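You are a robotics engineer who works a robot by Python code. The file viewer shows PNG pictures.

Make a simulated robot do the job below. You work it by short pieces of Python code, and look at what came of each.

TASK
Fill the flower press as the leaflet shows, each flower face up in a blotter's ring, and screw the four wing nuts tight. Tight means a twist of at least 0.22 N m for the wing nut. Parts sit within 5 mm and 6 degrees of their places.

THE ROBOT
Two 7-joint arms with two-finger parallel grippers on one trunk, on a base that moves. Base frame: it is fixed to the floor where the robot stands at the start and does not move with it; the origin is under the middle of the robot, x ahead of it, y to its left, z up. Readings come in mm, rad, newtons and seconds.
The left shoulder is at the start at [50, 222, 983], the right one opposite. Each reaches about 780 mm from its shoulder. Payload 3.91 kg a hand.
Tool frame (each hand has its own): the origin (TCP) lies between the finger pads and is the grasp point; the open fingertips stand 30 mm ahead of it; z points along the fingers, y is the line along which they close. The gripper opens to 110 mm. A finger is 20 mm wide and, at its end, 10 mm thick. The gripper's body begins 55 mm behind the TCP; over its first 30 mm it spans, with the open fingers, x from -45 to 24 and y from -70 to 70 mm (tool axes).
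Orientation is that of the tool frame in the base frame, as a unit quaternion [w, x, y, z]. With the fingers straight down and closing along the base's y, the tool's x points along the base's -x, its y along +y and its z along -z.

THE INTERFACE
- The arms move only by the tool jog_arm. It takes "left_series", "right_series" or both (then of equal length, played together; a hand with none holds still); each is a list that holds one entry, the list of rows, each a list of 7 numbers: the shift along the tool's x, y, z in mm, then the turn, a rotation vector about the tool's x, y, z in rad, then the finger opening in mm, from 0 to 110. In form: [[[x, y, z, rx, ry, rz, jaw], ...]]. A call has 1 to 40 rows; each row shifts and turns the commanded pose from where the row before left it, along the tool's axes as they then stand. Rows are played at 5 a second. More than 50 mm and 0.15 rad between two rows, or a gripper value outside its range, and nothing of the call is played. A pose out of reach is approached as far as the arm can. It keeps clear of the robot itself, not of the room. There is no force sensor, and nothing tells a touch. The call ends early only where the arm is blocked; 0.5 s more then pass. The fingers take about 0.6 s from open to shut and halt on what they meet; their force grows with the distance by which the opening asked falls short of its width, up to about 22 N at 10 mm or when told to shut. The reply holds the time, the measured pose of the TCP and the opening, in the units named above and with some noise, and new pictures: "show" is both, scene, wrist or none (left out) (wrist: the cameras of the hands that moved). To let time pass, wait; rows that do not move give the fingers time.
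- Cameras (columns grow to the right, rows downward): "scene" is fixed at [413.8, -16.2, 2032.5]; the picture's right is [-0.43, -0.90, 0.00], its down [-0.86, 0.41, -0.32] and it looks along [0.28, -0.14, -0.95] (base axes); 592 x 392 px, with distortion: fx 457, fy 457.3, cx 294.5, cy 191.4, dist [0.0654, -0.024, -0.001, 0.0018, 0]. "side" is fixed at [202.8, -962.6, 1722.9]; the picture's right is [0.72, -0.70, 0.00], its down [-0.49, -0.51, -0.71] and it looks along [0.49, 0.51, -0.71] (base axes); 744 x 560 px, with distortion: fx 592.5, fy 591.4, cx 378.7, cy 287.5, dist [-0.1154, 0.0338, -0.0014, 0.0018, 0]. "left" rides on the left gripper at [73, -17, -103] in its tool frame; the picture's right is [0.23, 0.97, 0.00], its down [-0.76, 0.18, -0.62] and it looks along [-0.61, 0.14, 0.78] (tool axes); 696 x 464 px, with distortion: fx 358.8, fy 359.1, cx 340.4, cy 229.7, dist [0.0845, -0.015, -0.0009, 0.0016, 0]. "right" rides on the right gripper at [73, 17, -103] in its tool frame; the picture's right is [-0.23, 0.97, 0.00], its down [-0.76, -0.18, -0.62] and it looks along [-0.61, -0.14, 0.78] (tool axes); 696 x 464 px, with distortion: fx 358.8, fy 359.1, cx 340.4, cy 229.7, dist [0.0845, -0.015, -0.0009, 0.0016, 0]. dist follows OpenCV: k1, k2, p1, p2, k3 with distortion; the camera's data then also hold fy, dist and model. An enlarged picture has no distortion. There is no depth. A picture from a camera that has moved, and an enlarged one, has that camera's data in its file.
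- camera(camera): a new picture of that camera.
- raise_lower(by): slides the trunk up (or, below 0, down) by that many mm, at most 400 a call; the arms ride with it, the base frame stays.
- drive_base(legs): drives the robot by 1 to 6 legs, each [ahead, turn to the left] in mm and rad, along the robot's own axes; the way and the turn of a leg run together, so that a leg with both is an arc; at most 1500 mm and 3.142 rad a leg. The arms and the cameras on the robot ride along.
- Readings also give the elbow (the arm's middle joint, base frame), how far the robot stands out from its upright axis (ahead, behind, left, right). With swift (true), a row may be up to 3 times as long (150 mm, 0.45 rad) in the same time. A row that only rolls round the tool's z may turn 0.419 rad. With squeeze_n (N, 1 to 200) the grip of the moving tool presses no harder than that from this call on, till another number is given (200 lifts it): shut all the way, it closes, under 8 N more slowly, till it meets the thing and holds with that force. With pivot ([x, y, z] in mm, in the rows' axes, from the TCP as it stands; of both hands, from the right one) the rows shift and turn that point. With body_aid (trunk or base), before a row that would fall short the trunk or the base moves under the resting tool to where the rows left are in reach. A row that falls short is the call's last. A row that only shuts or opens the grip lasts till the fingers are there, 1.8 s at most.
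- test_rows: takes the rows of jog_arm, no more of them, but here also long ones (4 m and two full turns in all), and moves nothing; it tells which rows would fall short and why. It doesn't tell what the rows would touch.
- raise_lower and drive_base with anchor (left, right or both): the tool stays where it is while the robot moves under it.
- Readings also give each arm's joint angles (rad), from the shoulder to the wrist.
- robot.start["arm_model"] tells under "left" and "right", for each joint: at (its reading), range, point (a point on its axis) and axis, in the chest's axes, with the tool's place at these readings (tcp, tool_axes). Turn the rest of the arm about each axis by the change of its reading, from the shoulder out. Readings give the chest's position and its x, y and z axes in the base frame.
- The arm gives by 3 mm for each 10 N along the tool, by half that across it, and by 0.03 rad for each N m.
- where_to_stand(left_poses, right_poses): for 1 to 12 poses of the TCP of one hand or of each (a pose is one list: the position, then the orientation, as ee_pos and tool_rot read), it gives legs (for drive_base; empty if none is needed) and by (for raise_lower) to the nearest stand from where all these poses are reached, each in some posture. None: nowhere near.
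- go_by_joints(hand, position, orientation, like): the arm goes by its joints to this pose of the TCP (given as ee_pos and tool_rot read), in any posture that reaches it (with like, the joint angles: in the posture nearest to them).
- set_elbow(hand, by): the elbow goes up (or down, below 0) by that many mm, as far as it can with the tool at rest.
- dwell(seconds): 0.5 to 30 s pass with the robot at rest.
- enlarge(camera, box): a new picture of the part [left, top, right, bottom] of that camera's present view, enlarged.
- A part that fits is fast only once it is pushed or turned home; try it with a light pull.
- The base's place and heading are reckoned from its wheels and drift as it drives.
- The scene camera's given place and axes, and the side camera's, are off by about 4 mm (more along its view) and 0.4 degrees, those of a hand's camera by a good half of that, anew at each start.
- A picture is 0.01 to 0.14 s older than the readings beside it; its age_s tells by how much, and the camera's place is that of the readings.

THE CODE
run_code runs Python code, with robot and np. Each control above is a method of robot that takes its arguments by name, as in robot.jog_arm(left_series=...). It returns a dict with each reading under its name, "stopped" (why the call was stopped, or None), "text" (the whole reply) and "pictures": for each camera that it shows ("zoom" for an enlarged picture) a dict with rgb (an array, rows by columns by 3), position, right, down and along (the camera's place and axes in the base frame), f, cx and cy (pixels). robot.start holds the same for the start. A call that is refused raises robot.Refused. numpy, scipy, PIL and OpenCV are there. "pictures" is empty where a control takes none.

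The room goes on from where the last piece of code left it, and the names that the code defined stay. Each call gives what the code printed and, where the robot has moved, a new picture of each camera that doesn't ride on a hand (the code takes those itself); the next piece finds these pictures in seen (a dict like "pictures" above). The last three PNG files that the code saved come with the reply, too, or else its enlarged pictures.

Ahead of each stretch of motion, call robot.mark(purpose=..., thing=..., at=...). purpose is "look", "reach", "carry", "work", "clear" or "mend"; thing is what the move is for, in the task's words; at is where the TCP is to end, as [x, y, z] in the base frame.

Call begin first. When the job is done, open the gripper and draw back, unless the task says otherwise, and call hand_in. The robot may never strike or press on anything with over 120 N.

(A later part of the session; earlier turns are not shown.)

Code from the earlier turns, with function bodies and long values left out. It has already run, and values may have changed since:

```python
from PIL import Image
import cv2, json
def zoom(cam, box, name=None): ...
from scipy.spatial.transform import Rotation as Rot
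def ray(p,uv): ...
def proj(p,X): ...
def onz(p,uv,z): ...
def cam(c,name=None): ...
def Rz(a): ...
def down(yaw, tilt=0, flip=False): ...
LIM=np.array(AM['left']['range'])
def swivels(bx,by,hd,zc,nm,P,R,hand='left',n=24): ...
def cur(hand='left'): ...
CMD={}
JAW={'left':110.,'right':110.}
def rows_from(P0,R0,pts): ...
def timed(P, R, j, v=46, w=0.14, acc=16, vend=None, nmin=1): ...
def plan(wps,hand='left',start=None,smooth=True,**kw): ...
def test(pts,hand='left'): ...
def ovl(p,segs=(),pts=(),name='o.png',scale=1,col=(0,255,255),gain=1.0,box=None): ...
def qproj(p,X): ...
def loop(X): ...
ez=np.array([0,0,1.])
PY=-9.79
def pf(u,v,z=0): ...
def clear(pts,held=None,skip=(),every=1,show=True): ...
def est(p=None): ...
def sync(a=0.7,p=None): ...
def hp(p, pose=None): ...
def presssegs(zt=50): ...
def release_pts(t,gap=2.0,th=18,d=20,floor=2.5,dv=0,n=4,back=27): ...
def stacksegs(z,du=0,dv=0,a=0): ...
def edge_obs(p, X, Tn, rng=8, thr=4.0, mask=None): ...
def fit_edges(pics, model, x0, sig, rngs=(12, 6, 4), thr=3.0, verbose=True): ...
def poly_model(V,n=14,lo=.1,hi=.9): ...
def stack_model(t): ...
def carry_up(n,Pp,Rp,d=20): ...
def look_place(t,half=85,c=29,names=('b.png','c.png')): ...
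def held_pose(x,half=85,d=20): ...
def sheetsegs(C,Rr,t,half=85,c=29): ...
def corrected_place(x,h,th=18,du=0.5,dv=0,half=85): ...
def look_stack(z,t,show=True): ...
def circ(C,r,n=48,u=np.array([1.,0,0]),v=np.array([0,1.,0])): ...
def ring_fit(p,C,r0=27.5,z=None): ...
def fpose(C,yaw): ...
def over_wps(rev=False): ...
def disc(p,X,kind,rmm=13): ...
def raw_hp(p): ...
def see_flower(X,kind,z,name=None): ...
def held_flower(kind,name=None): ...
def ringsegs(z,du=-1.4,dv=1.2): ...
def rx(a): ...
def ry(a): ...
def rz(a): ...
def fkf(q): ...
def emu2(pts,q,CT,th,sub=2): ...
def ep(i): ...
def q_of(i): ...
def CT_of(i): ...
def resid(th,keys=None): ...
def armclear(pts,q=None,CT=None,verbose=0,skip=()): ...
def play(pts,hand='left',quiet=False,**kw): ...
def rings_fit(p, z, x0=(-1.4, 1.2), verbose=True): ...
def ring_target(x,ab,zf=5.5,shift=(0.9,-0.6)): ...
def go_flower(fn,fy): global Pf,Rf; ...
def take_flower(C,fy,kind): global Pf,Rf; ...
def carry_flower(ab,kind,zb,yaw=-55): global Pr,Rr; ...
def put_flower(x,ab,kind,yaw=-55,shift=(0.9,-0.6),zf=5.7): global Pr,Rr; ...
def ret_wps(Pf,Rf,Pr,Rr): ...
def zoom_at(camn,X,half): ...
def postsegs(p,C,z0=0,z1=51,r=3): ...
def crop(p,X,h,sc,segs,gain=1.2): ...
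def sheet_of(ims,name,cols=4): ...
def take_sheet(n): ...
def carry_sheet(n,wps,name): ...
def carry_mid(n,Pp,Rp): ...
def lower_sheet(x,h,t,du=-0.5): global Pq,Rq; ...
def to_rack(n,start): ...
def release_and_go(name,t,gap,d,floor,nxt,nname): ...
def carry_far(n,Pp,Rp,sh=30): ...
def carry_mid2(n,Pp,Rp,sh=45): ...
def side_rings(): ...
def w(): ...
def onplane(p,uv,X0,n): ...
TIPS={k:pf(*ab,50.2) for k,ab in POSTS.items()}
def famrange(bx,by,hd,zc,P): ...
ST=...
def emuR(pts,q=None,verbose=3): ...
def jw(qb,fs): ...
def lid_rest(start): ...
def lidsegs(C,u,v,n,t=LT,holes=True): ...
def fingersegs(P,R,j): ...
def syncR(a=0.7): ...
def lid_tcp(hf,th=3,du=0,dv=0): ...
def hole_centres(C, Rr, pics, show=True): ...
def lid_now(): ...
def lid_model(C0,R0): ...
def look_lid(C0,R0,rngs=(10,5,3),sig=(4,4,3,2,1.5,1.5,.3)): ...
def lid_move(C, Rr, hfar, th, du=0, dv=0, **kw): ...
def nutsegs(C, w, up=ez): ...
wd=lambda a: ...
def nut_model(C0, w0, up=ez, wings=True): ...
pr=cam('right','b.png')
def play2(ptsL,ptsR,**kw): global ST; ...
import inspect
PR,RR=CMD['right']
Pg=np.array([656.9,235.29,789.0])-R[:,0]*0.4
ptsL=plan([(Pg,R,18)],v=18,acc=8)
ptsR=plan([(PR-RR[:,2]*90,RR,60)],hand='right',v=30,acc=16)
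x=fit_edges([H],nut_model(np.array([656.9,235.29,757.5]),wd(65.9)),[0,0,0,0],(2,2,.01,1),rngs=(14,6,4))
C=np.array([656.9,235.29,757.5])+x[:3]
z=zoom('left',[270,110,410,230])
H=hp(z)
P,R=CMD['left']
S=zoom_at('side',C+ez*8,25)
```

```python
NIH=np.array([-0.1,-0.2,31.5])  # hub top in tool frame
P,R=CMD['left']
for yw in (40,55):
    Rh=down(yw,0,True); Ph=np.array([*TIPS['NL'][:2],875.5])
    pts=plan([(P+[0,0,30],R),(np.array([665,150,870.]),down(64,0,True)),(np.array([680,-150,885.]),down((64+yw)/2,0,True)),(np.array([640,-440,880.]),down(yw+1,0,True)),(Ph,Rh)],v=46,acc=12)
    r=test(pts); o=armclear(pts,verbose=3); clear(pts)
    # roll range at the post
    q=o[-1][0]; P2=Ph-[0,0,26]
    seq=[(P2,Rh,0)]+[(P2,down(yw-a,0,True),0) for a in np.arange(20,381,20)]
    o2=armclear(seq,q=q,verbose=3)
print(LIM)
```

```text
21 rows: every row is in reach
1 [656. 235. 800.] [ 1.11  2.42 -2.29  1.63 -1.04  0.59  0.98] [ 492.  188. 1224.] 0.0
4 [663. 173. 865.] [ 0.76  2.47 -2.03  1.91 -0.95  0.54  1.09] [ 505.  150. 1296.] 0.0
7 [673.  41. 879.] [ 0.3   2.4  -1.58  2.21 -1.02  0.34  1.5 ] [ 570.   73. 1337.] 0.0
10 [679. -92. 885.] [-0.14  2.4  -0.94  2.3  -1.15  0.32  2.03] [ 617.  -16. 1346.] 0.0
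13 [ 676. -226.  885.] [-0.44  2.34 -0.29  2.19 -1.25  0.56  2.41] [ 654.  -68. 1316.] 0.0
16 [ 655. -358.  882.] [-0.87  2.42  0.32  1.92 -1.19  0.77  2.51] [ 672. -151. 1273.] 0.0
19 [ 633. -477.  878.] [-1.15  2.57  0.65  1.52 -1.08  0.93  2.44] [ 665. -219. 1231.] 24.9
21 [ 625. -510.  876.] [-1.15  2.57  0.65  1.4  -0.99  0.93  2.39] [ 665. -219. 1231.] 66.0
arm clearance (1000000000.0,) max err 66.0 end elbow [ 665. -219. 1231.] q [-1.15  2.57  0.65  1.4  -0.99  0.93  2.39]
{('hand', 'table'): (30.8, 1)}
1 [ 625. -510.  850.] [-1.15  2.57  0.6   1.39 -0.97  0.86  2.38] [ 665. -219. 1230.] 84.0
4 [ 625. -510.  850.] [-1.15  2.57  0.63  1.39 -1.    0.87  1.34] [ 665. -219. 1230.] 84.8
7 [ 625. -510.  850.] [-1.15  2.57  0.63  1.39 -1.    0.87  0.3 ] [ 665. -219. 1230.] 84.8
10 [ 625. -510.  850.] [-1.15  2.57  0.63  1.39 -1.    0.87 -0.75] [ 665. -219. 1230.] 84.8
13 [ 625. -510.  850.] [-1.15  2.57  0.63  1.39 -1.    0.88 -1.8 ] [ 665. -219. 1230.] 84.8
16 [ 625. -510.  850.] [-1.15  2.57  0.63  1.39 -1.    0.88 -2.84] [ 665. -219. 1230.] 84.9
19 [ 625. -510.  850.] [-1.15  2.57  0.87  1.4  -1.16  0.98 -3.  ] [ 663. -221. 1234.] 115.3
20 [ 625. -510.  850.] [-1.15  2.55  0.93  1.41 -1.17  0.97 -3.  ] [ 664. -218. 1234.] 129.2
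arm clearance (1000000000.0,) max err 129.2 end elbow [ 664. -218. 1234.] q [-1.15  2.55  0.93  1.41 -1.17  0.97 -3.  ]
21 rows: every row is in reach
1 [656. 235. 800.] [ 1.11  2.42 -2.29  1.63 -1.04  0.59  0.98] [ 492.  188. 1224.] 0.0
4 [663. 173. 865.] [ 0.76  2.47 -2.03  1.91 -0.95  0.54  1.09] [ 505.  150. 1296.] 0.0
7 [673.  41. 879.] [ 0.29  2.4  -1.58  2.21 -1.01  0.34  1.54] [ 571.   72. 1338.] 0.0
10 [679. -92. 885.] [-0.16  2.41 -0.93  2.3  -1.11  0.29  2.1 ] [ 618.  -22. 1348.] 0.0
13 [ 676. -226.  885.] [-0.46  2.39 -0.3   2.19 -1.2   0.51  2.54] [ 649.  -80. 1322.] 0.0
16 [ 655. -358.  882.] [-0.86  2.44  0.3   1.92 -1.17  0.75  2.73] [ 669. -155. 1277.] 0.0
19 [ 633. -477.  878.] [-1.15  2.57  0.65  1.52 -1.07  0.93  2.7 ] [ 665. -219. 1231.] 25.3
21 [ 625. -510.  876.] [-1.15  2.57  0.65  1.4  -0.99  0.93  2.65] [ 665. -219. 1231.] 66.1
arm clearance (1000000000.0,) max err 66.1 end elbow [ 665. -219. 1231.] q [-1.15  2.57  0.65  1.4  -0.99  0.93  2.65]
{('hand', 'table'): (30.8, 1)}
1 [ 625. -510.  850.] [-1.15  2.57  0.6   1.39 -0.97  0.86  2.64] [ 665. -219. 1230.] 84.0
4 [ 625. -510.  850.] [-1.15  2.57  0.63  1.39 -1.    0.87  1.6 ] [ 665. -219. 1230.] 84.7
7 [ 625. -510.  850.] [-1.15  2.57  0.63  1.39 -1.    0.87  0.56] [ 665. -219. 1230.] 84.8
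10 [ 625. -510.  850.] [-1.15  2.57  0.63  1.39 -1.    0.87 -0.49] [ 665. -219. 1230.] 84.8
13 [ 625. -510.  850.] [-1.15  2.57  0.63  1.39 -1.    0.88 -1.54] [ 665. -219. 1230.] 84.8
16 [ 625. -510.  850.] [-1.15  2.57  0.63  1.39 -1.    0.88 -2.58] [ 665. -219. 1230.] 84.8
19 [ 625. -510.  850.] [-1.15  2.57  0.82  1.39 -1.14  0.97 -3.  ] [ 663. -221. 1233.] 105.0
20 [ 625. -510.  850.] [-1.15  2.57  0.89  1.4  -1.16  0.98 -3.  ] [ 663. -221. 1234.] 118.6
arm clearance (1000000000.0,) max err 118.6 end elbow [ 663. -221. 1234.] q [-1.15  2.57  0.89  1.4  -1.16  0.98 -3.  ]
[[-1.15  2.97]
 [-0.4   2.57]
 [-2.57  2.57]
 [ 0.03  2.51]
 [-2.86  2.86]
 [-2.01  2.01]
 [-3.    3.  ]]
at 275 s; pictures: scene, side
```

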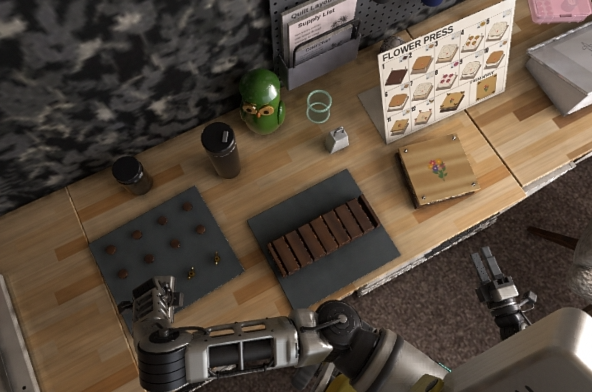

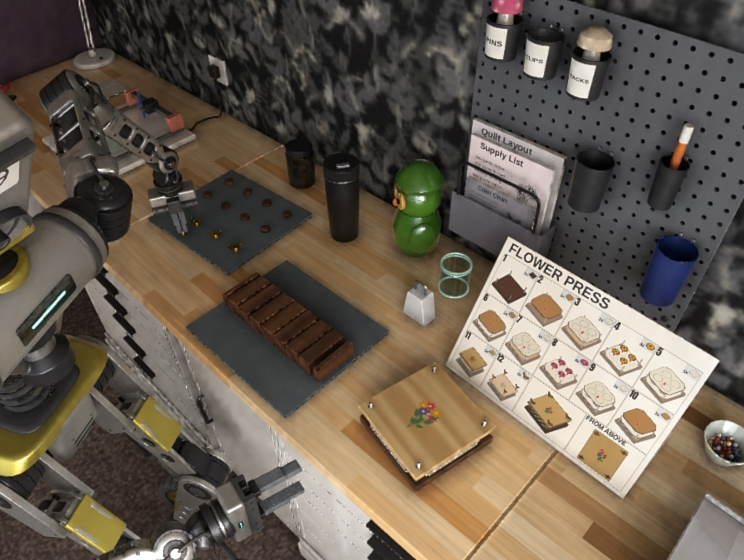

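```python
import io,contextlib
for zz in(875,850,835):
    r=swivels(195.4,-155.6,-60,1141,'',[*TIPS['NL'][:2],zz],down(40,0,True),n=36)
    print(zz,r[0]); 
    for o in r[1]:
        if abs(o[0])<=130: print('  ',o[0],np.round(o[1],2),o[2].round())
def testlong(seq,hand='left'):
    r=robot.test_rows(**{hand+'_series':[rows_from(*CMD[hand],seq)]}); print(r['text']); return r
yw=55
Rh=down(yw,0,True); Ph=np.array([*TIPS['NL'][:2],875.5])
pts=plan([(P+[0,0,30],R),(np.array([665,150,870.]),down(64,0,True)),(np.array([680,-150,885.]),down((64+yw)/2,0,True)),(np.array([640,-440,880.]),down(yw+1,0,True)),(Ph,Rh)],v=46,acc=12)
P2=Ph-[0,0,30]
for tot in(300,330,360,390):
    seq=pts+[(P2,Rh,0)]+[(P2,down(yw-a,0,True),0) for a in np.linspace(0,tot,7)[1:]]
    print(tot); testlong(seq)
```

```text
875 478.75440219196287
   40 [ 1.95  0.36 -2.54  1.37 -0.93  0.92  2.35] [ 628. -274. 1230.]
   50 [ 1.88  0.44 -2.37  1.37 -1.1   1.01  2.42] [ 646. -261. 1210.]
   60 [ 1.78  0.51 -2.19  1.37 -1.26  1.12  2.47] [ 659. -250. 1186.]
   70 [ 1.67  0.57 -2.    1.37 -1.4   1.23  2.5 ] [ 668. -241. 1159.]
   80 [ 1.55  0.6  -1.79  1.37 -1.54  1.34  2.51] [ 673. -233. 1131.]
   90 [ 1.42  0.62 -1.58  1.37 -1.67  1.45  2.51] [ 673. -228. 1102.]
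   100 [ 1.29  0.6  -1.37  1.37 -1.81  1.56  2.49] [ 669. -225. 1073.]
   110 [ 1.16  0.57 -1.16  1.37 -1.94  1.67  2.46] [ 660. -224. 1045.]
   120 [ 1.05  0.52 -0.97  1.37 -2.08  1.77  2.41] [ 647. -226. 1018.]
   130 [ 0.96  0.45 -0.79  1.37 -2.23  1.86  2.34] [ 630. -230.  994.]
850 483.3536775676624
   40 [ 1.89  0.35 -2.54  1.34 -0.95  0.88  2.36] [ 629. -280. 1214.]
   50 [ 1.82  0.43 -2.37  1.34 -1.13  0.98  2.43] [ 645. -267. 1194.]
   60 [ 1.72  0.5  -2.19  1.34 -1.29  1.08  2.47] [ 658. -255. 1171.]
   70 [ 1.62  0.56 -2.    1.34 -1.43  1.19  2.5 ] [ 667. -245. 1145.]
   80 [ 1.5   0.59 -1.8   1.34 -1.57  1.3   2.51] [ 671. -236. 1118.]
   90 [ 1.37  0.6  -1.59  1.34 -1.71  1.41  2.5 ] [ 670. -229. 1089.]
   100 [ 1.24  0.59 -1.38  1.34 -1.84  1.52  2.48] [ 665. -225. 1061.]
   110 [ 1.12  0.56 -1.17  1.34 -1.97  1.62  2.44] [ 656. -223. 1034.]
   120 [ 1.01  0.51 -0.98  1.34 -2.11  1.72  2.39] [ 643. -224. 1008.]
   130 [ 0.92  0.44 -0.8   1.34 -2.26  1.81  2.33] [ 625. -227.  985.]
835 486.709130403554
   40 [ 1.85  0.34 -2.54  1.32 -0.96  0.86  2.36] [ 629. -284. 1204.]
   50 [ 1.78  0.42 -2.37  1.32 -1.14  0.96  2.43] [ 645. -270. 1184.]
   60 [ 1.69  0.49 -2.19  1.32 -1.3   1.06  2.47] [ 657. -258. 1161.]
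   70 [ 1.58  0.55 -2.    1.32 -1.45  1.17  2.5 ] [ 665. -247. 1136.]
   80 [ 1.47  0.58 -1.8   1.32 -1.59  1.28  2.5 ] [ 669. -238. 1109.]
   90 [ 1.34  0.59 -1.59  1.32 -1.72  1.38  2.49] [ 668. -230. 1082.]
   100 [ 1.21  0.58 -1.38  1.32 -1.86  1.49  2.47] [ 663. -225. 1054.]
   110 [ 1.09  0.55 -1.17  1.32 -1.99  1.59  2.43] [ 653. -223. 1027.]
   120 [ 0.99  0.5  -0.98  1.32 -2.13  1.69  2.38] [ 640. -223. 1002.]
   130 [ 0.89  0.44 -0.8   1.32 -2.28  1.78  2.31] [ 622. -225.  979.]
300
every row is in reach
330
every row is in reach
360
left hand would fall short: row 28 (row 28: joint 7 at its end (1 is at the shoulder); short by 0.0 mm and 0.524 rad; another posture of the arm reaches the last pose; with body_aid the robot looks for a place from which the rows are in reach)
390
left hand would fall short: row 28 (row 28: joint 7 at its end (1 is at the shoulder); short by 0.0 mm and 1.03 rad; another posture of the arm reaches the last pose; with body_aid the robot looks for a place from which the rows are in reach)
at 275 s; pictures: scene, side
```

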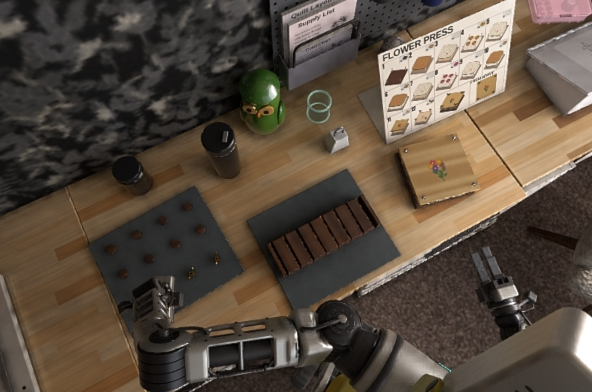

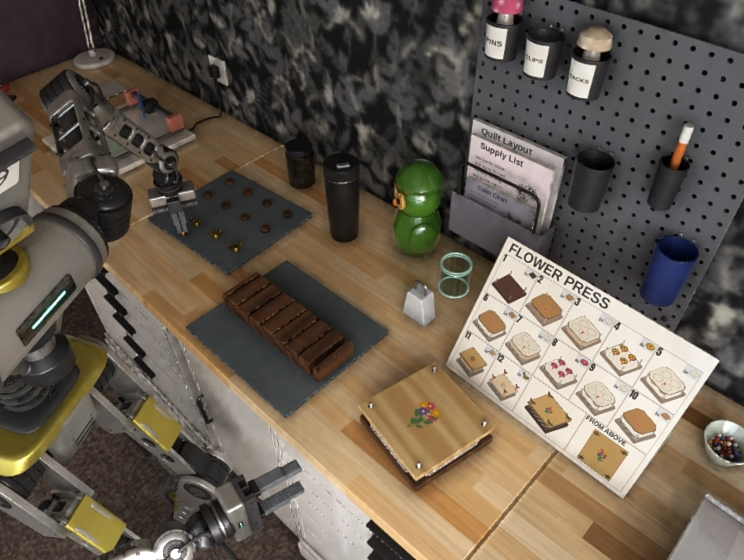

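```python
robot.mark(purpose='carry',thing='wing nut',at=[float(TIPS['NL'][0]),float(TIPS['NL'][1]),850.0])
r=play(pts)
p=cam('left'); sync(0.7,p)
P,R=CMD['left']; H=hp(p); ovl(H,postsegs(H,TIPS['NL']-ez*11,0,11)+nutsegs(P+R@NIH,R[:,0]),name='a.png',gain=1.2)
z=zoom('left',[290,60,410,190]); Hz=hp(z); ovl(Hz,postsegs(Hz,TIPS['NL']-ez*11,0,11),name='b.png',gain=1.3)
pr=cam('right','c.png')
```

```text
t=280.2 P [ 625.2 -509.7  874.5] dP [ 0.26  0.52 -1.  ] dR [0.26 0.   0.28] jaw 2.7 q [ 1.09  0.54 -1.03  1.36 -2.03  1.74  2.69] elb [ 649. -224. 1028.] chest z 1139.2
sync [ 0.86  0.31 -1.09] [0.35 0.05 0.32]
at 280 s; pictures: scene, side, a.png, b.png, c.png
```

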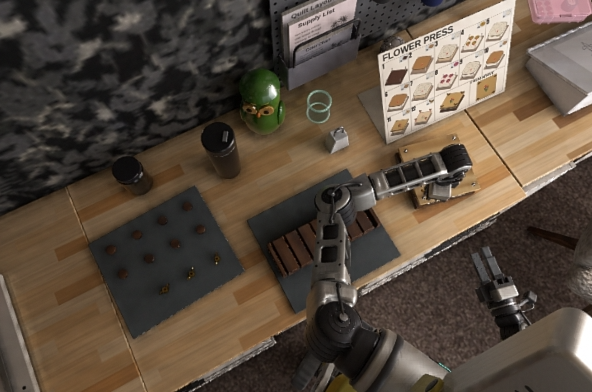

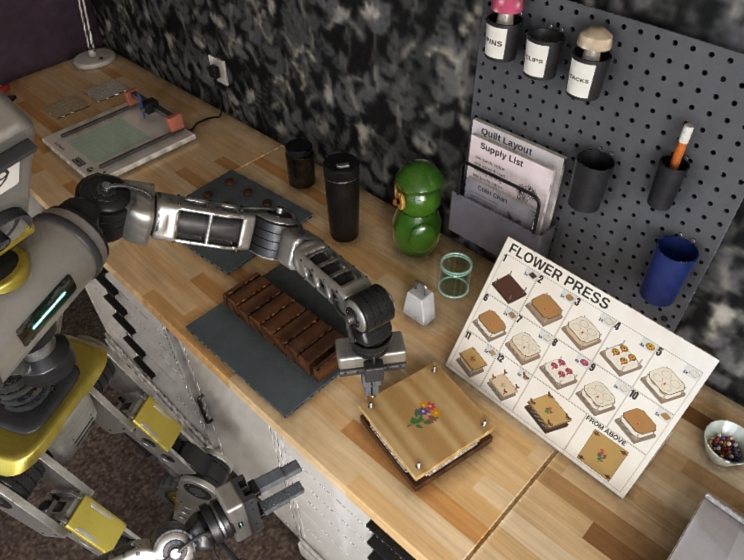

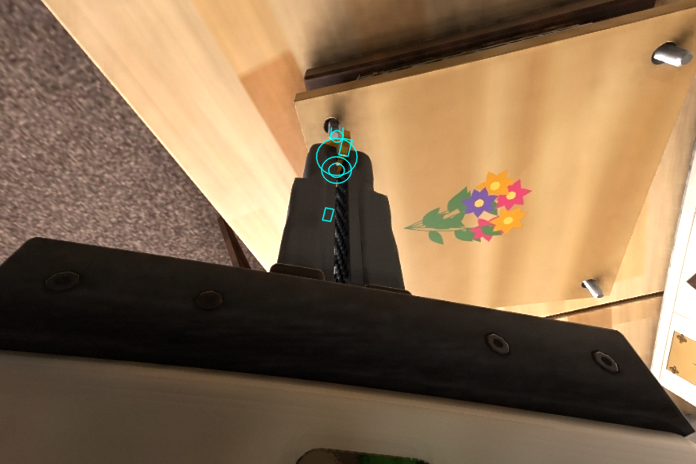

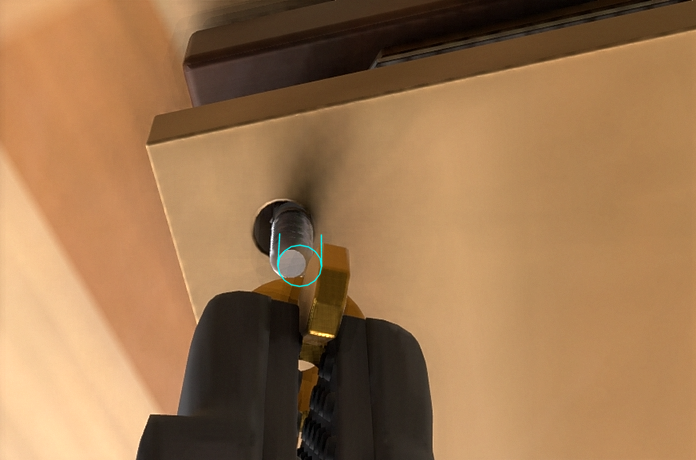

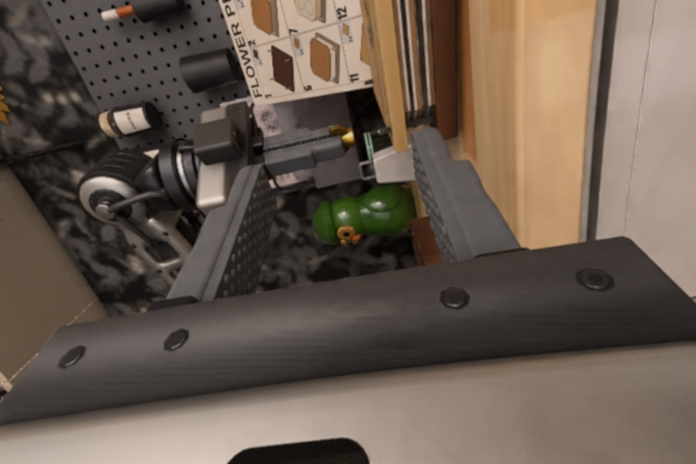

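```python
T=onz(Hz,(292,263),808.4); print('tip',T,'in tool',R.T@(T-P))
zr=zoom('right',[320,105,420,172]); Image.fromarray(np.clip(zr['rgb']*1.4,0,255).astype(np.uint8)).save('a.png')
S=zoom_at('side',T+ez*18,22); ovl(S,postsegs(S,T-ez*11,0,11)+loop(circ(P+R@(NIH+[0,0,11.5]),9,24)),name='b.png',gain=1.2)
Image.fromarray(np.clip(S['rgb']*1.2,0,255).astype(np.uint8)).save('c.png')
```

```text
tip [ 624.15 -509.51  808.4 ] in tool [-0.59 -1.23 66.34]
at 280 s; pictures: a.png, b.png, c.png
```

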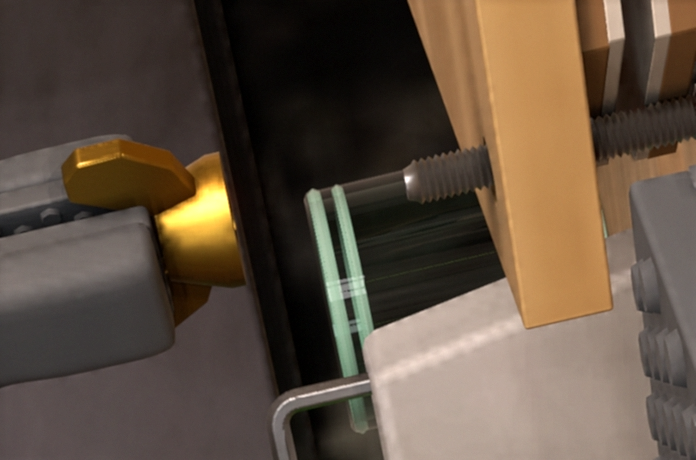

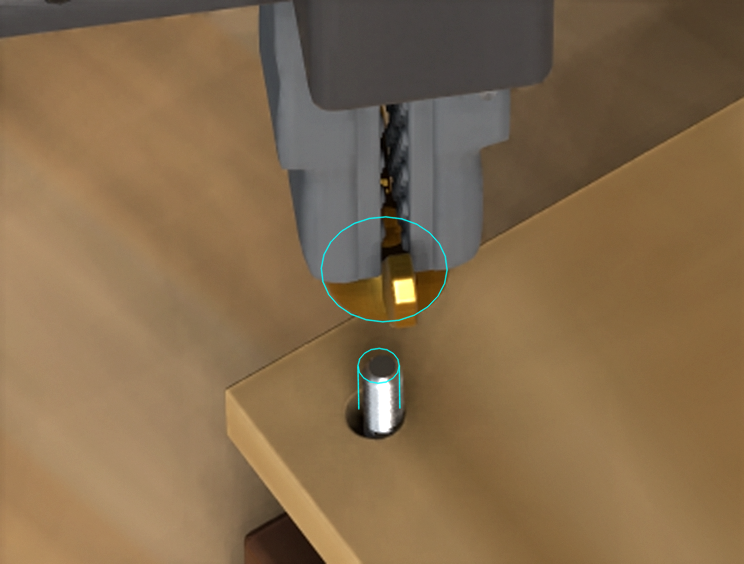

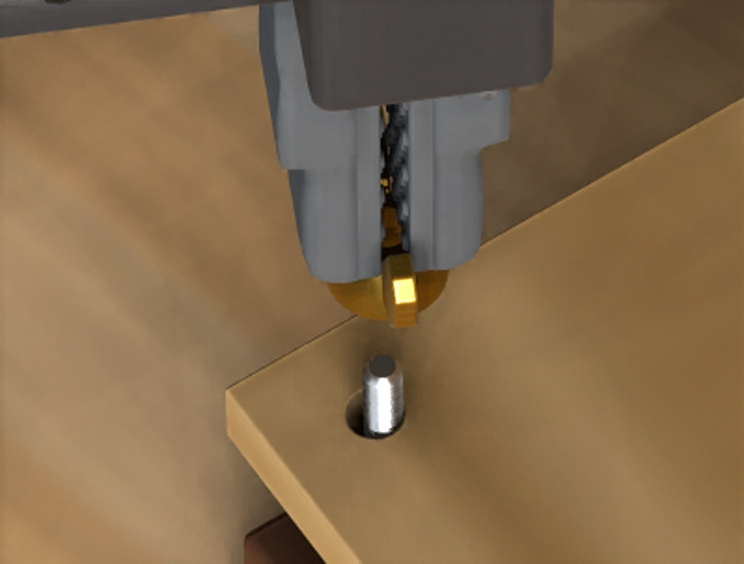

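```python
def grid(z,box,scale,name,gain=1.3,step=10):
    im=np.clip(z['rgb'].astype(float)*gain,0,255).astype(np.uint8)[box[1]:box[3],box[0]:box[2]]
    im=np.ascontiguousarray(cv2.resize(im,None,fx=scale,fy=scale,interpolation=cv2.INTER_CUBIC))
    for x in range((box[0]//step+1)*step,box[2],step):
        u=int((x-box[0]+.5)*scale); cv2.line(im,(u,0),(u,6),(0,255,255),1)
        if x%(step*5)==0: cv2.putText(im,str(x),(u-12,20),0,.4,(0,255,255),1)
    for y in range((box[1]//step+1)*step,box[3],step):
        u=int((y-box[1]+.5)*scale); cv2.line(im,(0,u),(6,u),(0,255,255),1)
        if y%(step*5)==0: cv2.putText(im,str(y),(8,u+4),0,.4,(0,255,255),1)
    Image.fromarray(im).save(name)
def conesegs(p,B,r0=8.9,r1=6.25,h=11.5,up=ez):
    v=B-np.array(p['position']); n=np.cross(v,up); n/=np.linalg.norm(n)
    return loop(circ(B,r0,32))+[(B+n*r0*s,B+up*h+n*r1*s) for s in(-1,1)]
def relcam(p,uvN,uvT,N0,T0):
    # returns two rows (dir, value) constraining N-T
    o,vN=ray(p,uvN); _,vT=ray(p,uvT); v=(vN+vT)/2; v/=np.linalg.norm(v)
    N=o+vN*((N0-o)@vN); T_=o+vT*((T0-o)@vT); e1=np.cross(v,ez); e1/=np.linalg.norm(e1); e2=np.cross(e1,v)
    return [(e1,(N-T_)@e1),(e2,(N-T_)@e2)]
N0=P+R@(NIH+[0,0,11.5]); T0=T.copy()
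print('right cam',zr['position'],proj(zr,N0),proj(zr,T0))
Tr=onplane(zr,(409,182),T0,np.array(zr['position'])-T0) if False else None
o,v=ray(zr,(409,182)); Tr=o+v*((T0-o)@v); o,v=ray(zr,(232.5,219)); Nr=o+v*((N0-o)@v); print(Tr-T0,Nr-N0,Nr-Tr)
ovl(zr,conesegs(zr,Nr)+postsegs(zr,Tr-ez*45,0,44)+loop(circ(Tr,2,16)),name='a.png',scale=3,box=(140,120,500,320),gain=1.6)
ovl(zr,conesegs(zr,Nr)+postsegs(zr,Tr-ez*45,0,44)+loop(circ(Tr,2,16)),name='b.png',scale=3,box=(380,70,696,230),gain=2.2)
```

```text
right cam [ 287.1 -597.   826.3] [[249.32 229.66]] [[420.17 193.38]]
[ 0.48 -1.67  1.18] [ 0.41 -1.8   1.95] [ 1.07 -0.4  24.1 ]
at 280 s; pictures: a.png, b.png
```

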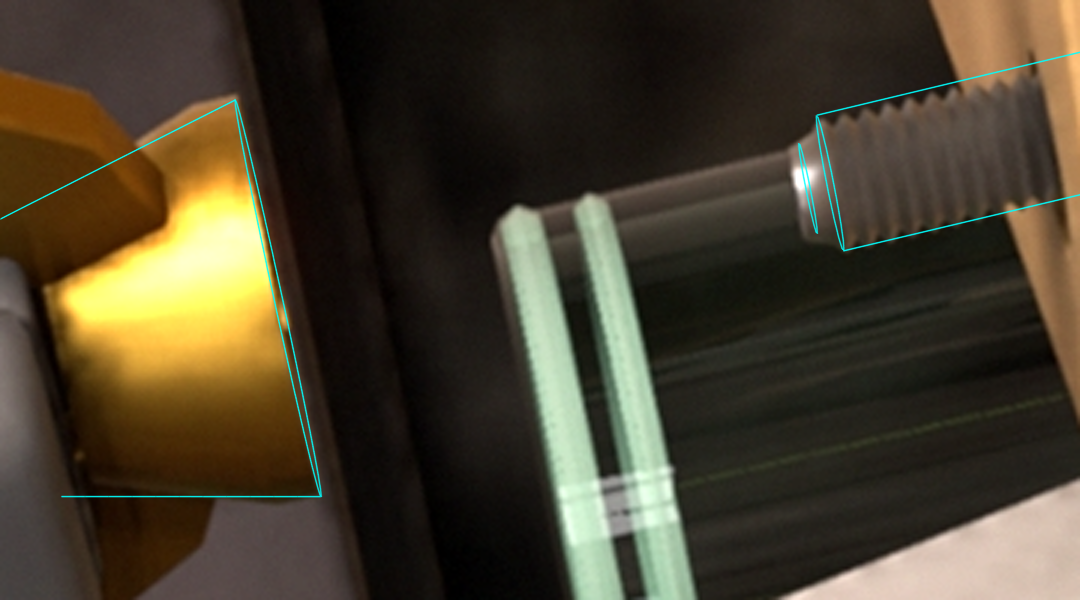

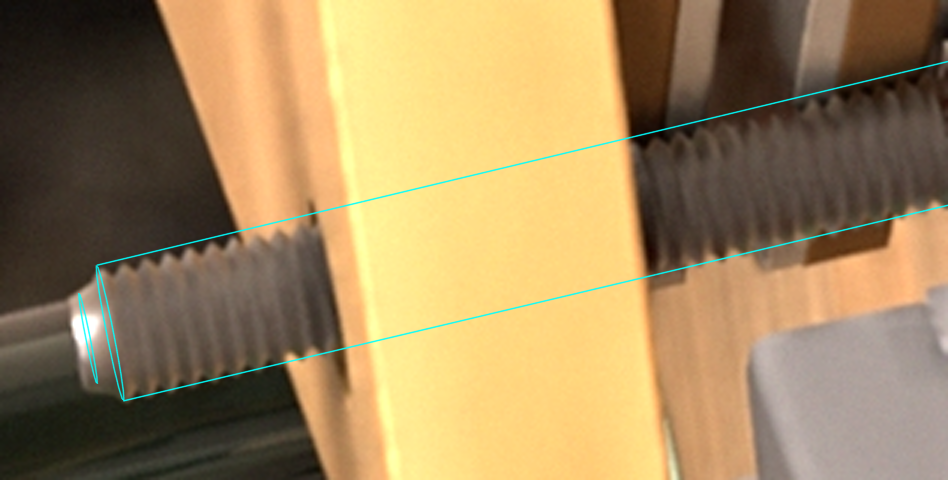

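```python
P,R=CMD['left']; Rh=down(55,0,True)
P1=P+[-0.95,0.25,-21.8]
pts=plan([(P1,Rh)],v=10,acc=5); r=play(pts)
def look_NL():
    zr=zoom('right',[335,110,415,164]); 
    S=zoom_at('side',T+ez*8,20); Image.fromarray(np.clip(S['rgb']*1.2,0,255).astype(np.uint8)).save('c.png')
    return zr,S
zr,S=look_NL(); P,R=CMD['left']
Tr2=Tr+ez*0.5+(np.array(zr['position'])-[287.1,-597,826.3])*0
ovl(zr,conesegs(zr,Tr2+ez*1.8)+postsegs(zr,Tr2-ez*45,0,44),name='a.png',gain=1.8,scale=1.5)
z=zoom('left',[270,70,410,190]); Hz=hp(z); ovl(Hz,[],name='b.png',gain=1.3)
```

```text
t=281.5 P [ 623.3 -509.9  852.6] dP [-1.29 -0.14 -0.33] dR [-0.35 -0.31 -0.23] jaw 2.7 q [ 1.05  0.53 -1.05  1.36 -2.06  1.68  2.68] elb [ 648. -224. 1018.] chest z 1139.2
at 281 s; pictures: scene, side, c.png, a.png, b.png
```

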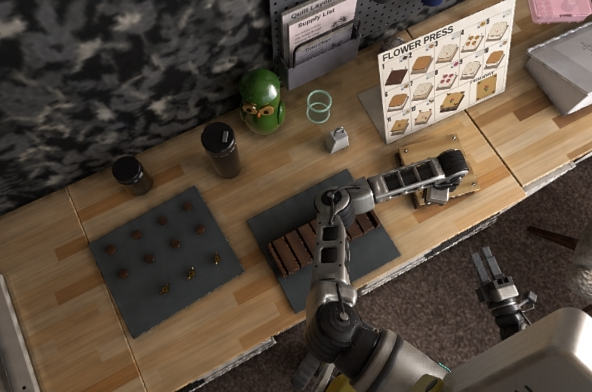

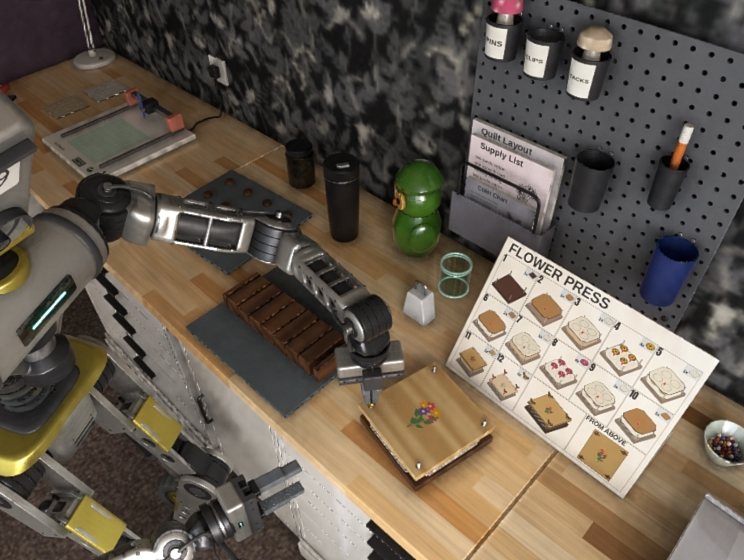

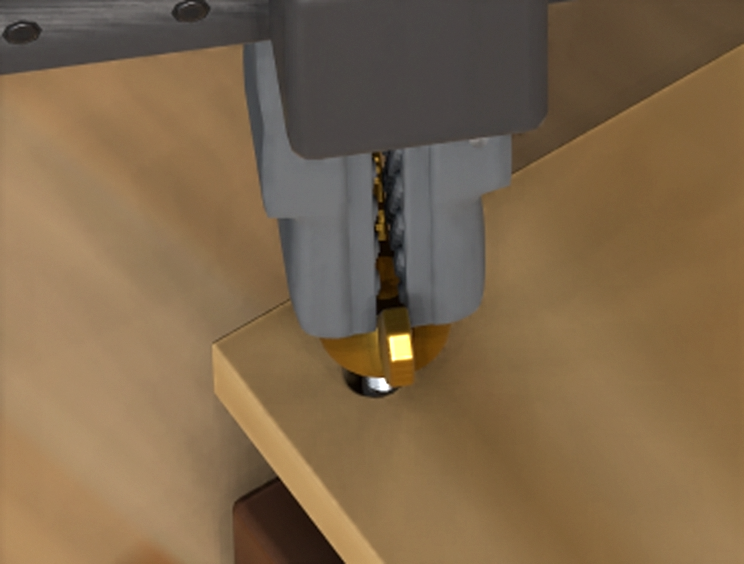

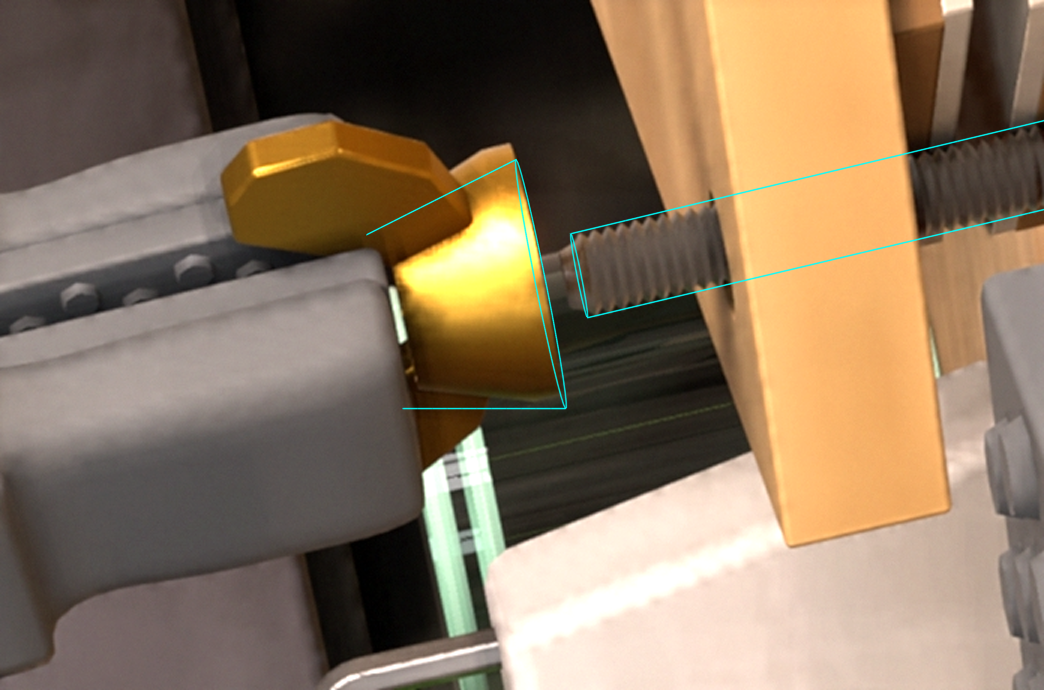

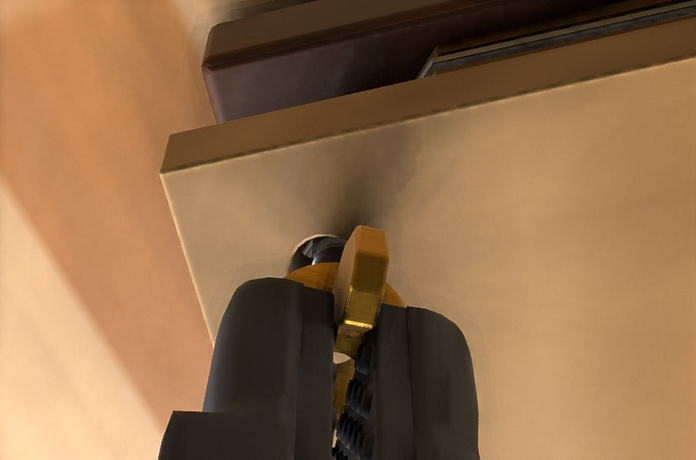

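```python
def lidedge_model(C0,yaw0,near=None,rad=130):
    # lid top outline; x: dx,dy,dyaw(about 'near' point),dz
    V=np.array([C0+Rz(yaw0)@[a*90,b*90,0] for a,b in((1,1),(-1,1),(-1,-1),(1,-1))]); X,Tn=poly_model(V,60,.02,.98)
    O=near if near is not None else C0
    k=np.linalg.norm((X-O)[:,:2],axis=1)<rad; X,Tn=X[k],Tn[k]
    def m(x,p):
        Q=Rz(x[2]); return (X-O)@Q.T+O+[x[0],x[1],x[3]],Tn@Q.T
    return m
LC=pf(-1.7,0.6,39.0)
def lidfit(p,near,rad=70,rngs=(14,6,3),name=None,sig=(3,3,1,.01),x0=(0,0,0,0)):
    m=lidedge_model(LC,PY,near,rad); P,R=CMD['left'] if 'tool' not in p else p['tool']
    X0,_=m(np.zeros(4),p); uv=qproj(p,X0)
    # mask points hidden by the gripper
    o=R.T@(p['position']-P); Xt=(X0-P)@R; hid=np.zeros(len(X0),bool)
    for zc,lo,hi,hy in((-55,-60,28,75),(43,-21,21,12),(31,-14,14,JAW['left']/2+13),(5,-14,14,JAW['left']/2+18),(-25,-14,14,JAW['left']/2+18),(-50,-14,14,JAW['left']/2+18)):
        Y=o+(Xt-o)*((zc-o[2])/(Xt[:,2]-o[2]))[:,None]; hid|=(Y[:,0]>lo)&(Y[:,0]<hi)&(np.abs(Y[:,1])<hy)
    mm=lambda x,p:tuple(a[~hid] for a in m(x,p))
    x=fit_edges([p],mm,x0,sig,rngs=rngs)
    if name: ovl(p,pts=mm(x,p)[0],name=name,gain=1.2)
    return x
H['tool']=(P+[0.95,-0.25,21.8],R)
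xa=lidfit(H,T,70,rngs=(4,3,2),name='a.png')
H2=hp(cam('left')); xb=lidfit(H2,T,70,rngs=(4,3,2),name='b.png'); xc=lidfit(Hz,T,70,name='c.png')
Tnow=T+[*(xb-xa)[:2],0]; Nn=P+R@(NIH+[0,0,11.5]); print('nut-post',Nn-Tnow, Nn-(T+[*(xc-xa)[:2],0]))
```

```text
fit [-0.9   0.39 -0.09  0.  ] n [35] med 0.01
fit [ 1.02  1.14  0.3  -0.  ] n [29] med 0.02
fit [ 0.44  1.13  0.2  -0.  ] n [23] med 0.04
nut-post [-1.7  -0.97  1.53] [-1.12 -0.95  1.53]
at 281 s; pictures: a.png, b.png, c.png
```

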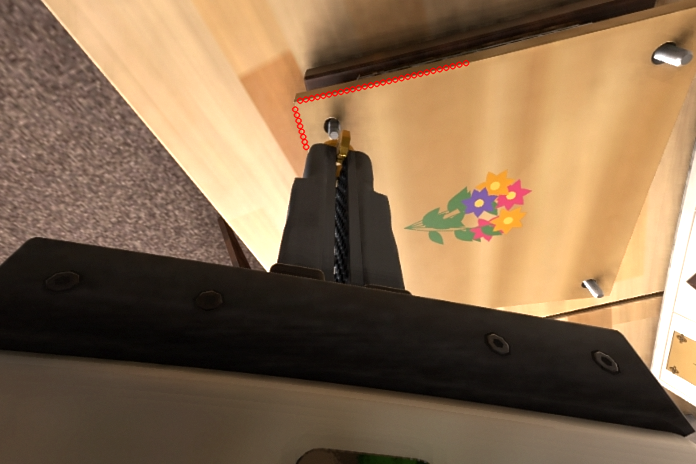

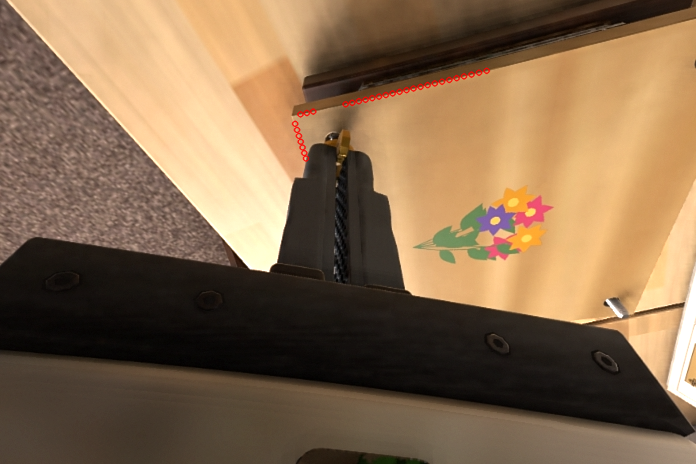

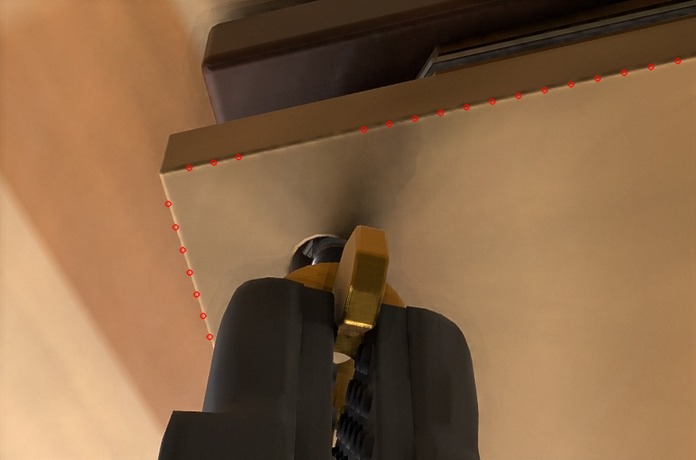

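```python
zs=zoom('left',[290,60,410,190])
print({k:v for k,v in zs.items() if k!='rgb'}); print({k:v for k,v in z.items() if k!='rgb'}); print({k:v for k,v in p.items() if k!='rgb'})
Hh=hp(zs,H['tool']); Hn=hp(zs)
c0=onz(Hh,(147,146),797.2); t0=onz(Hh,(292,263),808.4); h0=onz(Hh,(283.5,229),797.2)
c1=onz(Hz,(160,174),797.2); print(c0,t0,h0,c1,c1-c0)
print('nut-post',Nn-(t0+c1-c0))
grid(Hn,(100,80,420,340),3,'a.png')
```

```text
{'position': array([ 651.4, -440.5,  954.6]), 'right': array([ 0.93, -0.37,  0.01]), 'down': array([-0.3 , -0.72,  0.63]), 'along': array([-0.23, -0.58, -0.78]), 'f': 1299.1, 'cx': 313.5, 'cy': 602.4, 'age_s': 0.087}
{'position': array([ 651.4, -440.5,  954.6]), 'right': array([ 0.93, -0.37,  0.01]), 'down': array([-0.3 , -0.72,  0.63]), 'along': array([-0.23, -0.58, -0.78]), 'f': 1403.3, 'cx': 349.6, 'cy': 613.8, 'age_s': 0.087}
{'position': array([ 653.8, -441.2,  977.5]), 'right': array([ 0.93, -0.37, -0.  ]), 'down': array([-0.29, -0.73,  0.62]), 'along': array([-0.23, -0.57, -0.79]), 'f': 358.8, 'cx': 340.4, 'cy': 229.7, 'fy': 359.1, 'dist': array([ 0.08, -0.01, -0.  ,  0.  ,  0.  ]), 'model': 'radial', 'age_s': 0.087}
[ 610.14 -491.03  797.2 ] [ 624.19 -509.79  808.4 ] [ 623.  -509.1  797.2] [ 610.84 -489.83  797.2 ] [0.7 1.2 0. ]
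nut-post [-0.53 -1.13  1.53]
at 281 s; pictures: a.png
```

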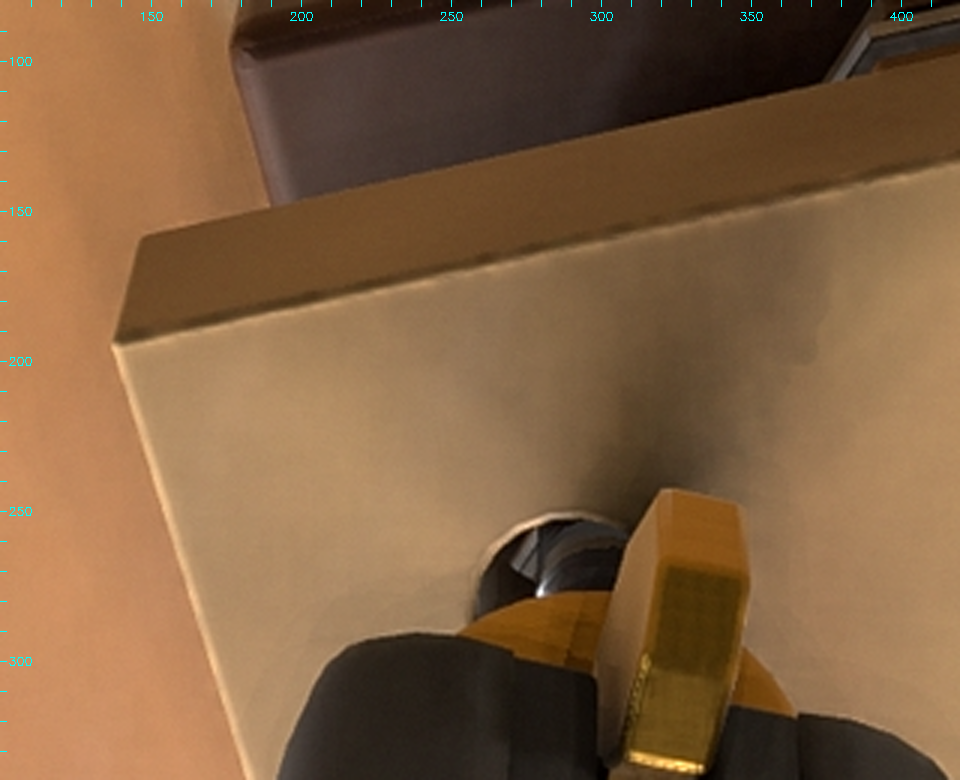

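```python
P,R=CMD['left']
r=play([(P+[0.5,1.0,-0.7],R,0),(P+[0.5,1.0,-2.0],R,0),(P+[0.5,1.0,-3.3],R,0)])
zr,S=look_NL(); P,R=CMD['left']
ovl(zr,conesegs(zr,Tr2-ez*1.5)+postsegs(zr,Tr2-ez*45,0,44),name='a.png',gain=1.8,scale=1.5)
z=zoom('left',[290,60,410,190]); Hz=hp(z); grid(Hz,(100,120,420,380),3,'b.png')
```

```text
t=282.3 P [ 624.1 -509.1  850.1] dP [-0.99 -0.34  0.47] dR [-0.35 -0.31 -0.23] jaw 2.7 q [ 1.05  0.54 -1.05  1.35 -2.06  1.68  2.67] elb [ 651. -221. 1017.] chest z 1139.2
at 282 s; pictures: scene, side, c.png, a.png, b.png
```

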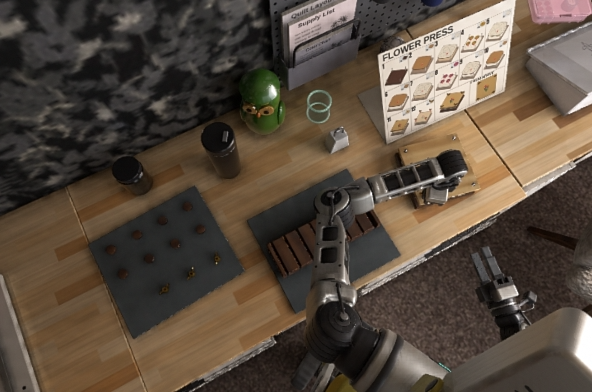

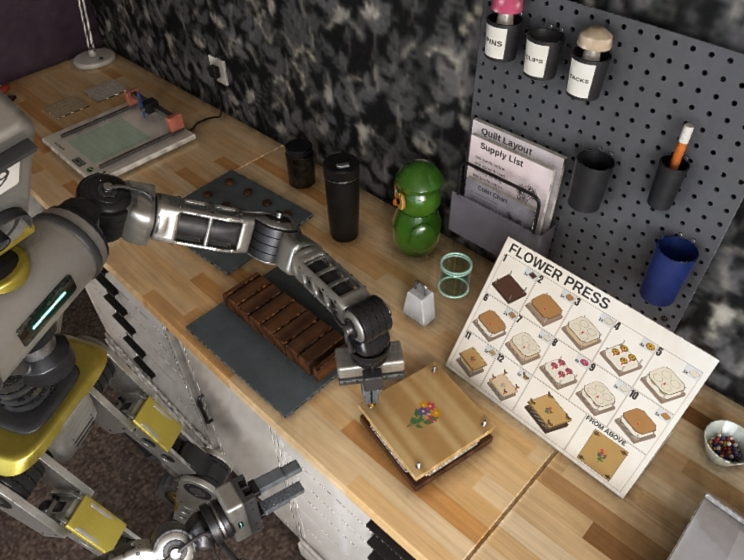

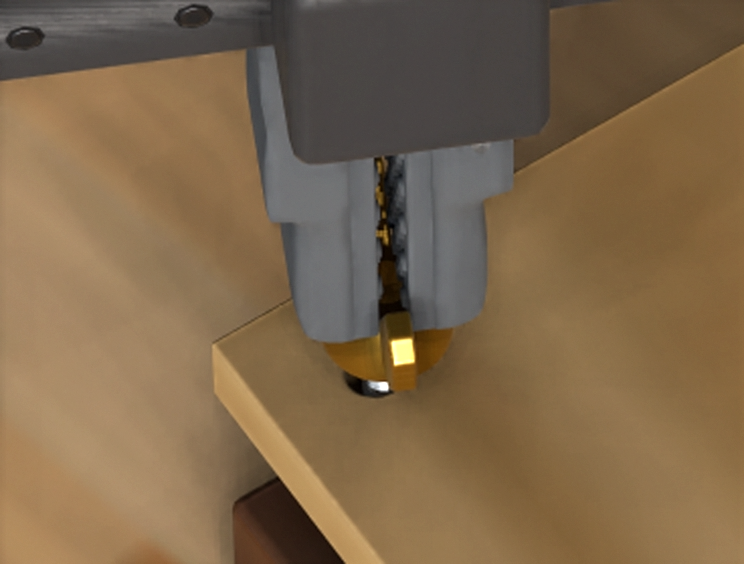

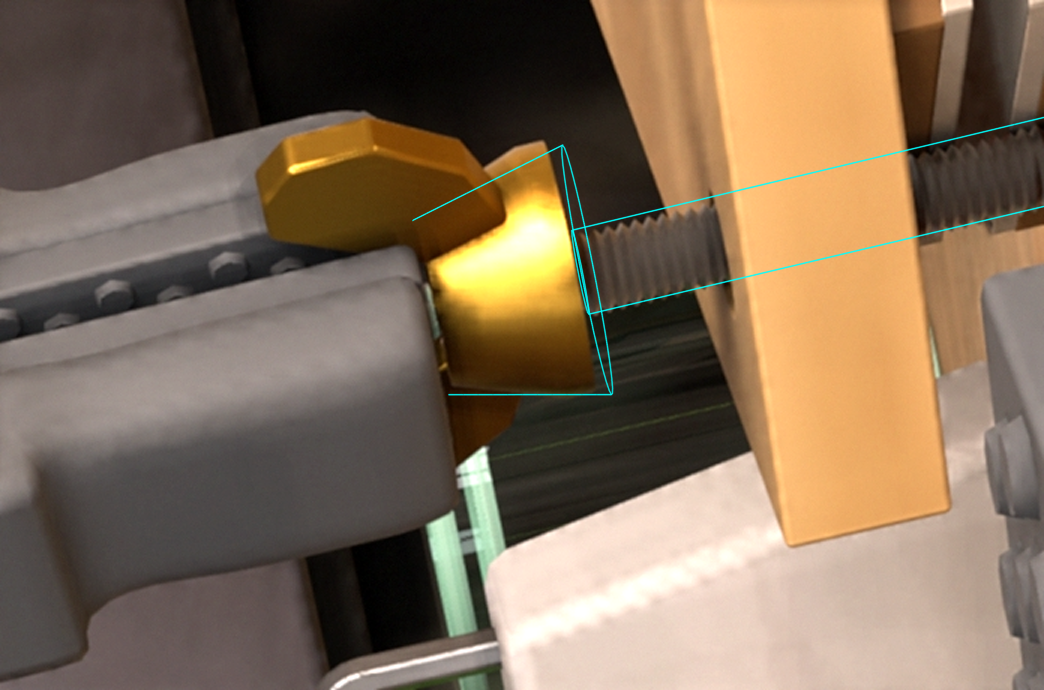

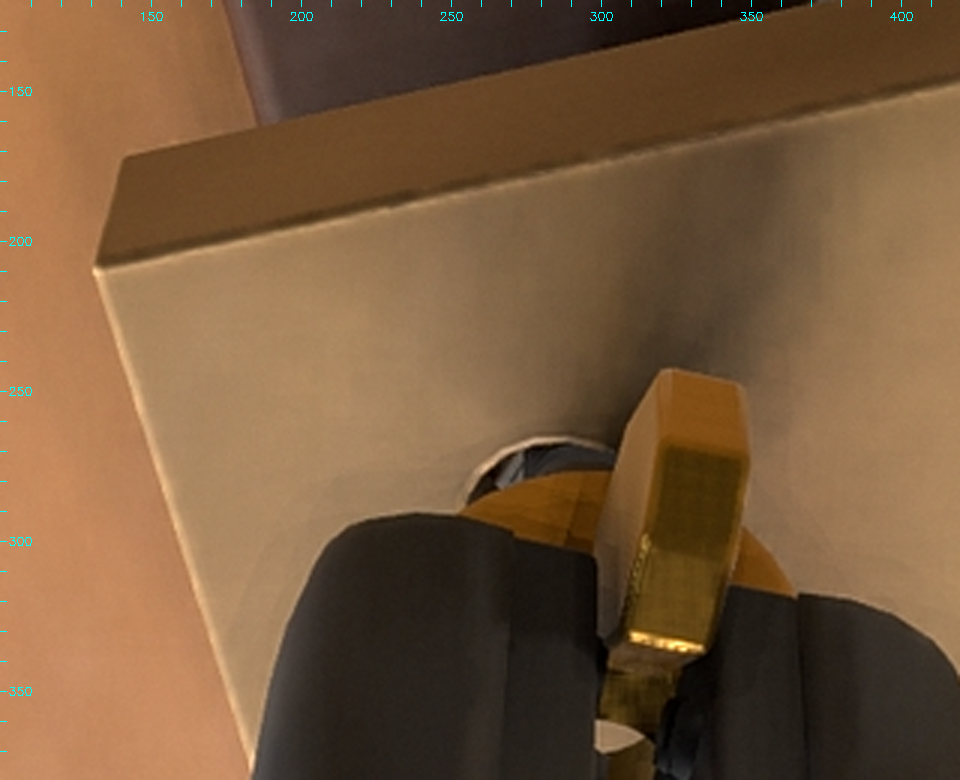

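```python
c1=onz(Hz,(132,210),797.2-0.9); Nn=P+R@(NIH+[0,0,11.5]); print('nut-post',Nn-(t0+c1-c0))
print(ST['left_joint angles'], {k:v for k,v in ST.items() if 'allow' in k})
```

```text
nut-post [ 0.34 -0.48 -0.87]
[1.049, 0.536, -1.051, 1.354, -2.063, 1.679, 2.674] {"left joints allow a turn about the tool's z of": [5.76, -0.349]}
at 282 s; pictures: none, as the robot has not moved
```

```python
def rollpts(P,R,ang,j,dz=0,vmax=0.41,j1=None,ease=(0.45,0.8)):
    # roll about tool z by ang (rad, + = clockwise from above), sinking dz
    for n in range(1,60):
        w=np.array([min([1]+[e for k,e in enumerate(ease) if min(i,n-1-i)==k]) for i in range(n)],float)
        if abs(ang)/w.sum()*w.max()<=vmax: break
    s=np.cumsum(w)/w.sum()
    return [(P+R[:,2]*dz*f,R@Rz(np.degrees(ang*f)),j if j1 is None else j+(j1-j)*f) for f in s]
P,R=CMD['left']; P1=P+[-0.4,0.45,-0.9]
robot.mark(purpose='work',thing='wing nut',at=[float(v) for v in P1-[0,0,0.9]])
pts=[(P1,R,0)]+rollpts(P1,R,5.5,0,dz=0.9,vmax=0.36)
test(pts)
try: r=play(pts)
except robot.Refused as e:
    print('refused',e)
zr,S=look_NL(); P,R=CMD['left']
ovl(zr,conesegs(zr,Tr2-ez*1.5)+postsegs(zr,Tr2-ez*45,0,44),name='a.png',gain=1.8,scale=1.5)
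```

```text
18 rows: every row is in reach
t=286.2 P [ 623.1 -510.2  845.5] dP [-1.59 -1.89 -2.33] dR [ 0.18 -0.15 -0.22] jaw 2.7 q [ 1.31  0.6  -1.5   1.34 -1.76  1.45 -2.75] elb [ 669. -226. 1074.] chest z 1139.2
at 286 s; pictures: scene, side, c.png, a.png
```

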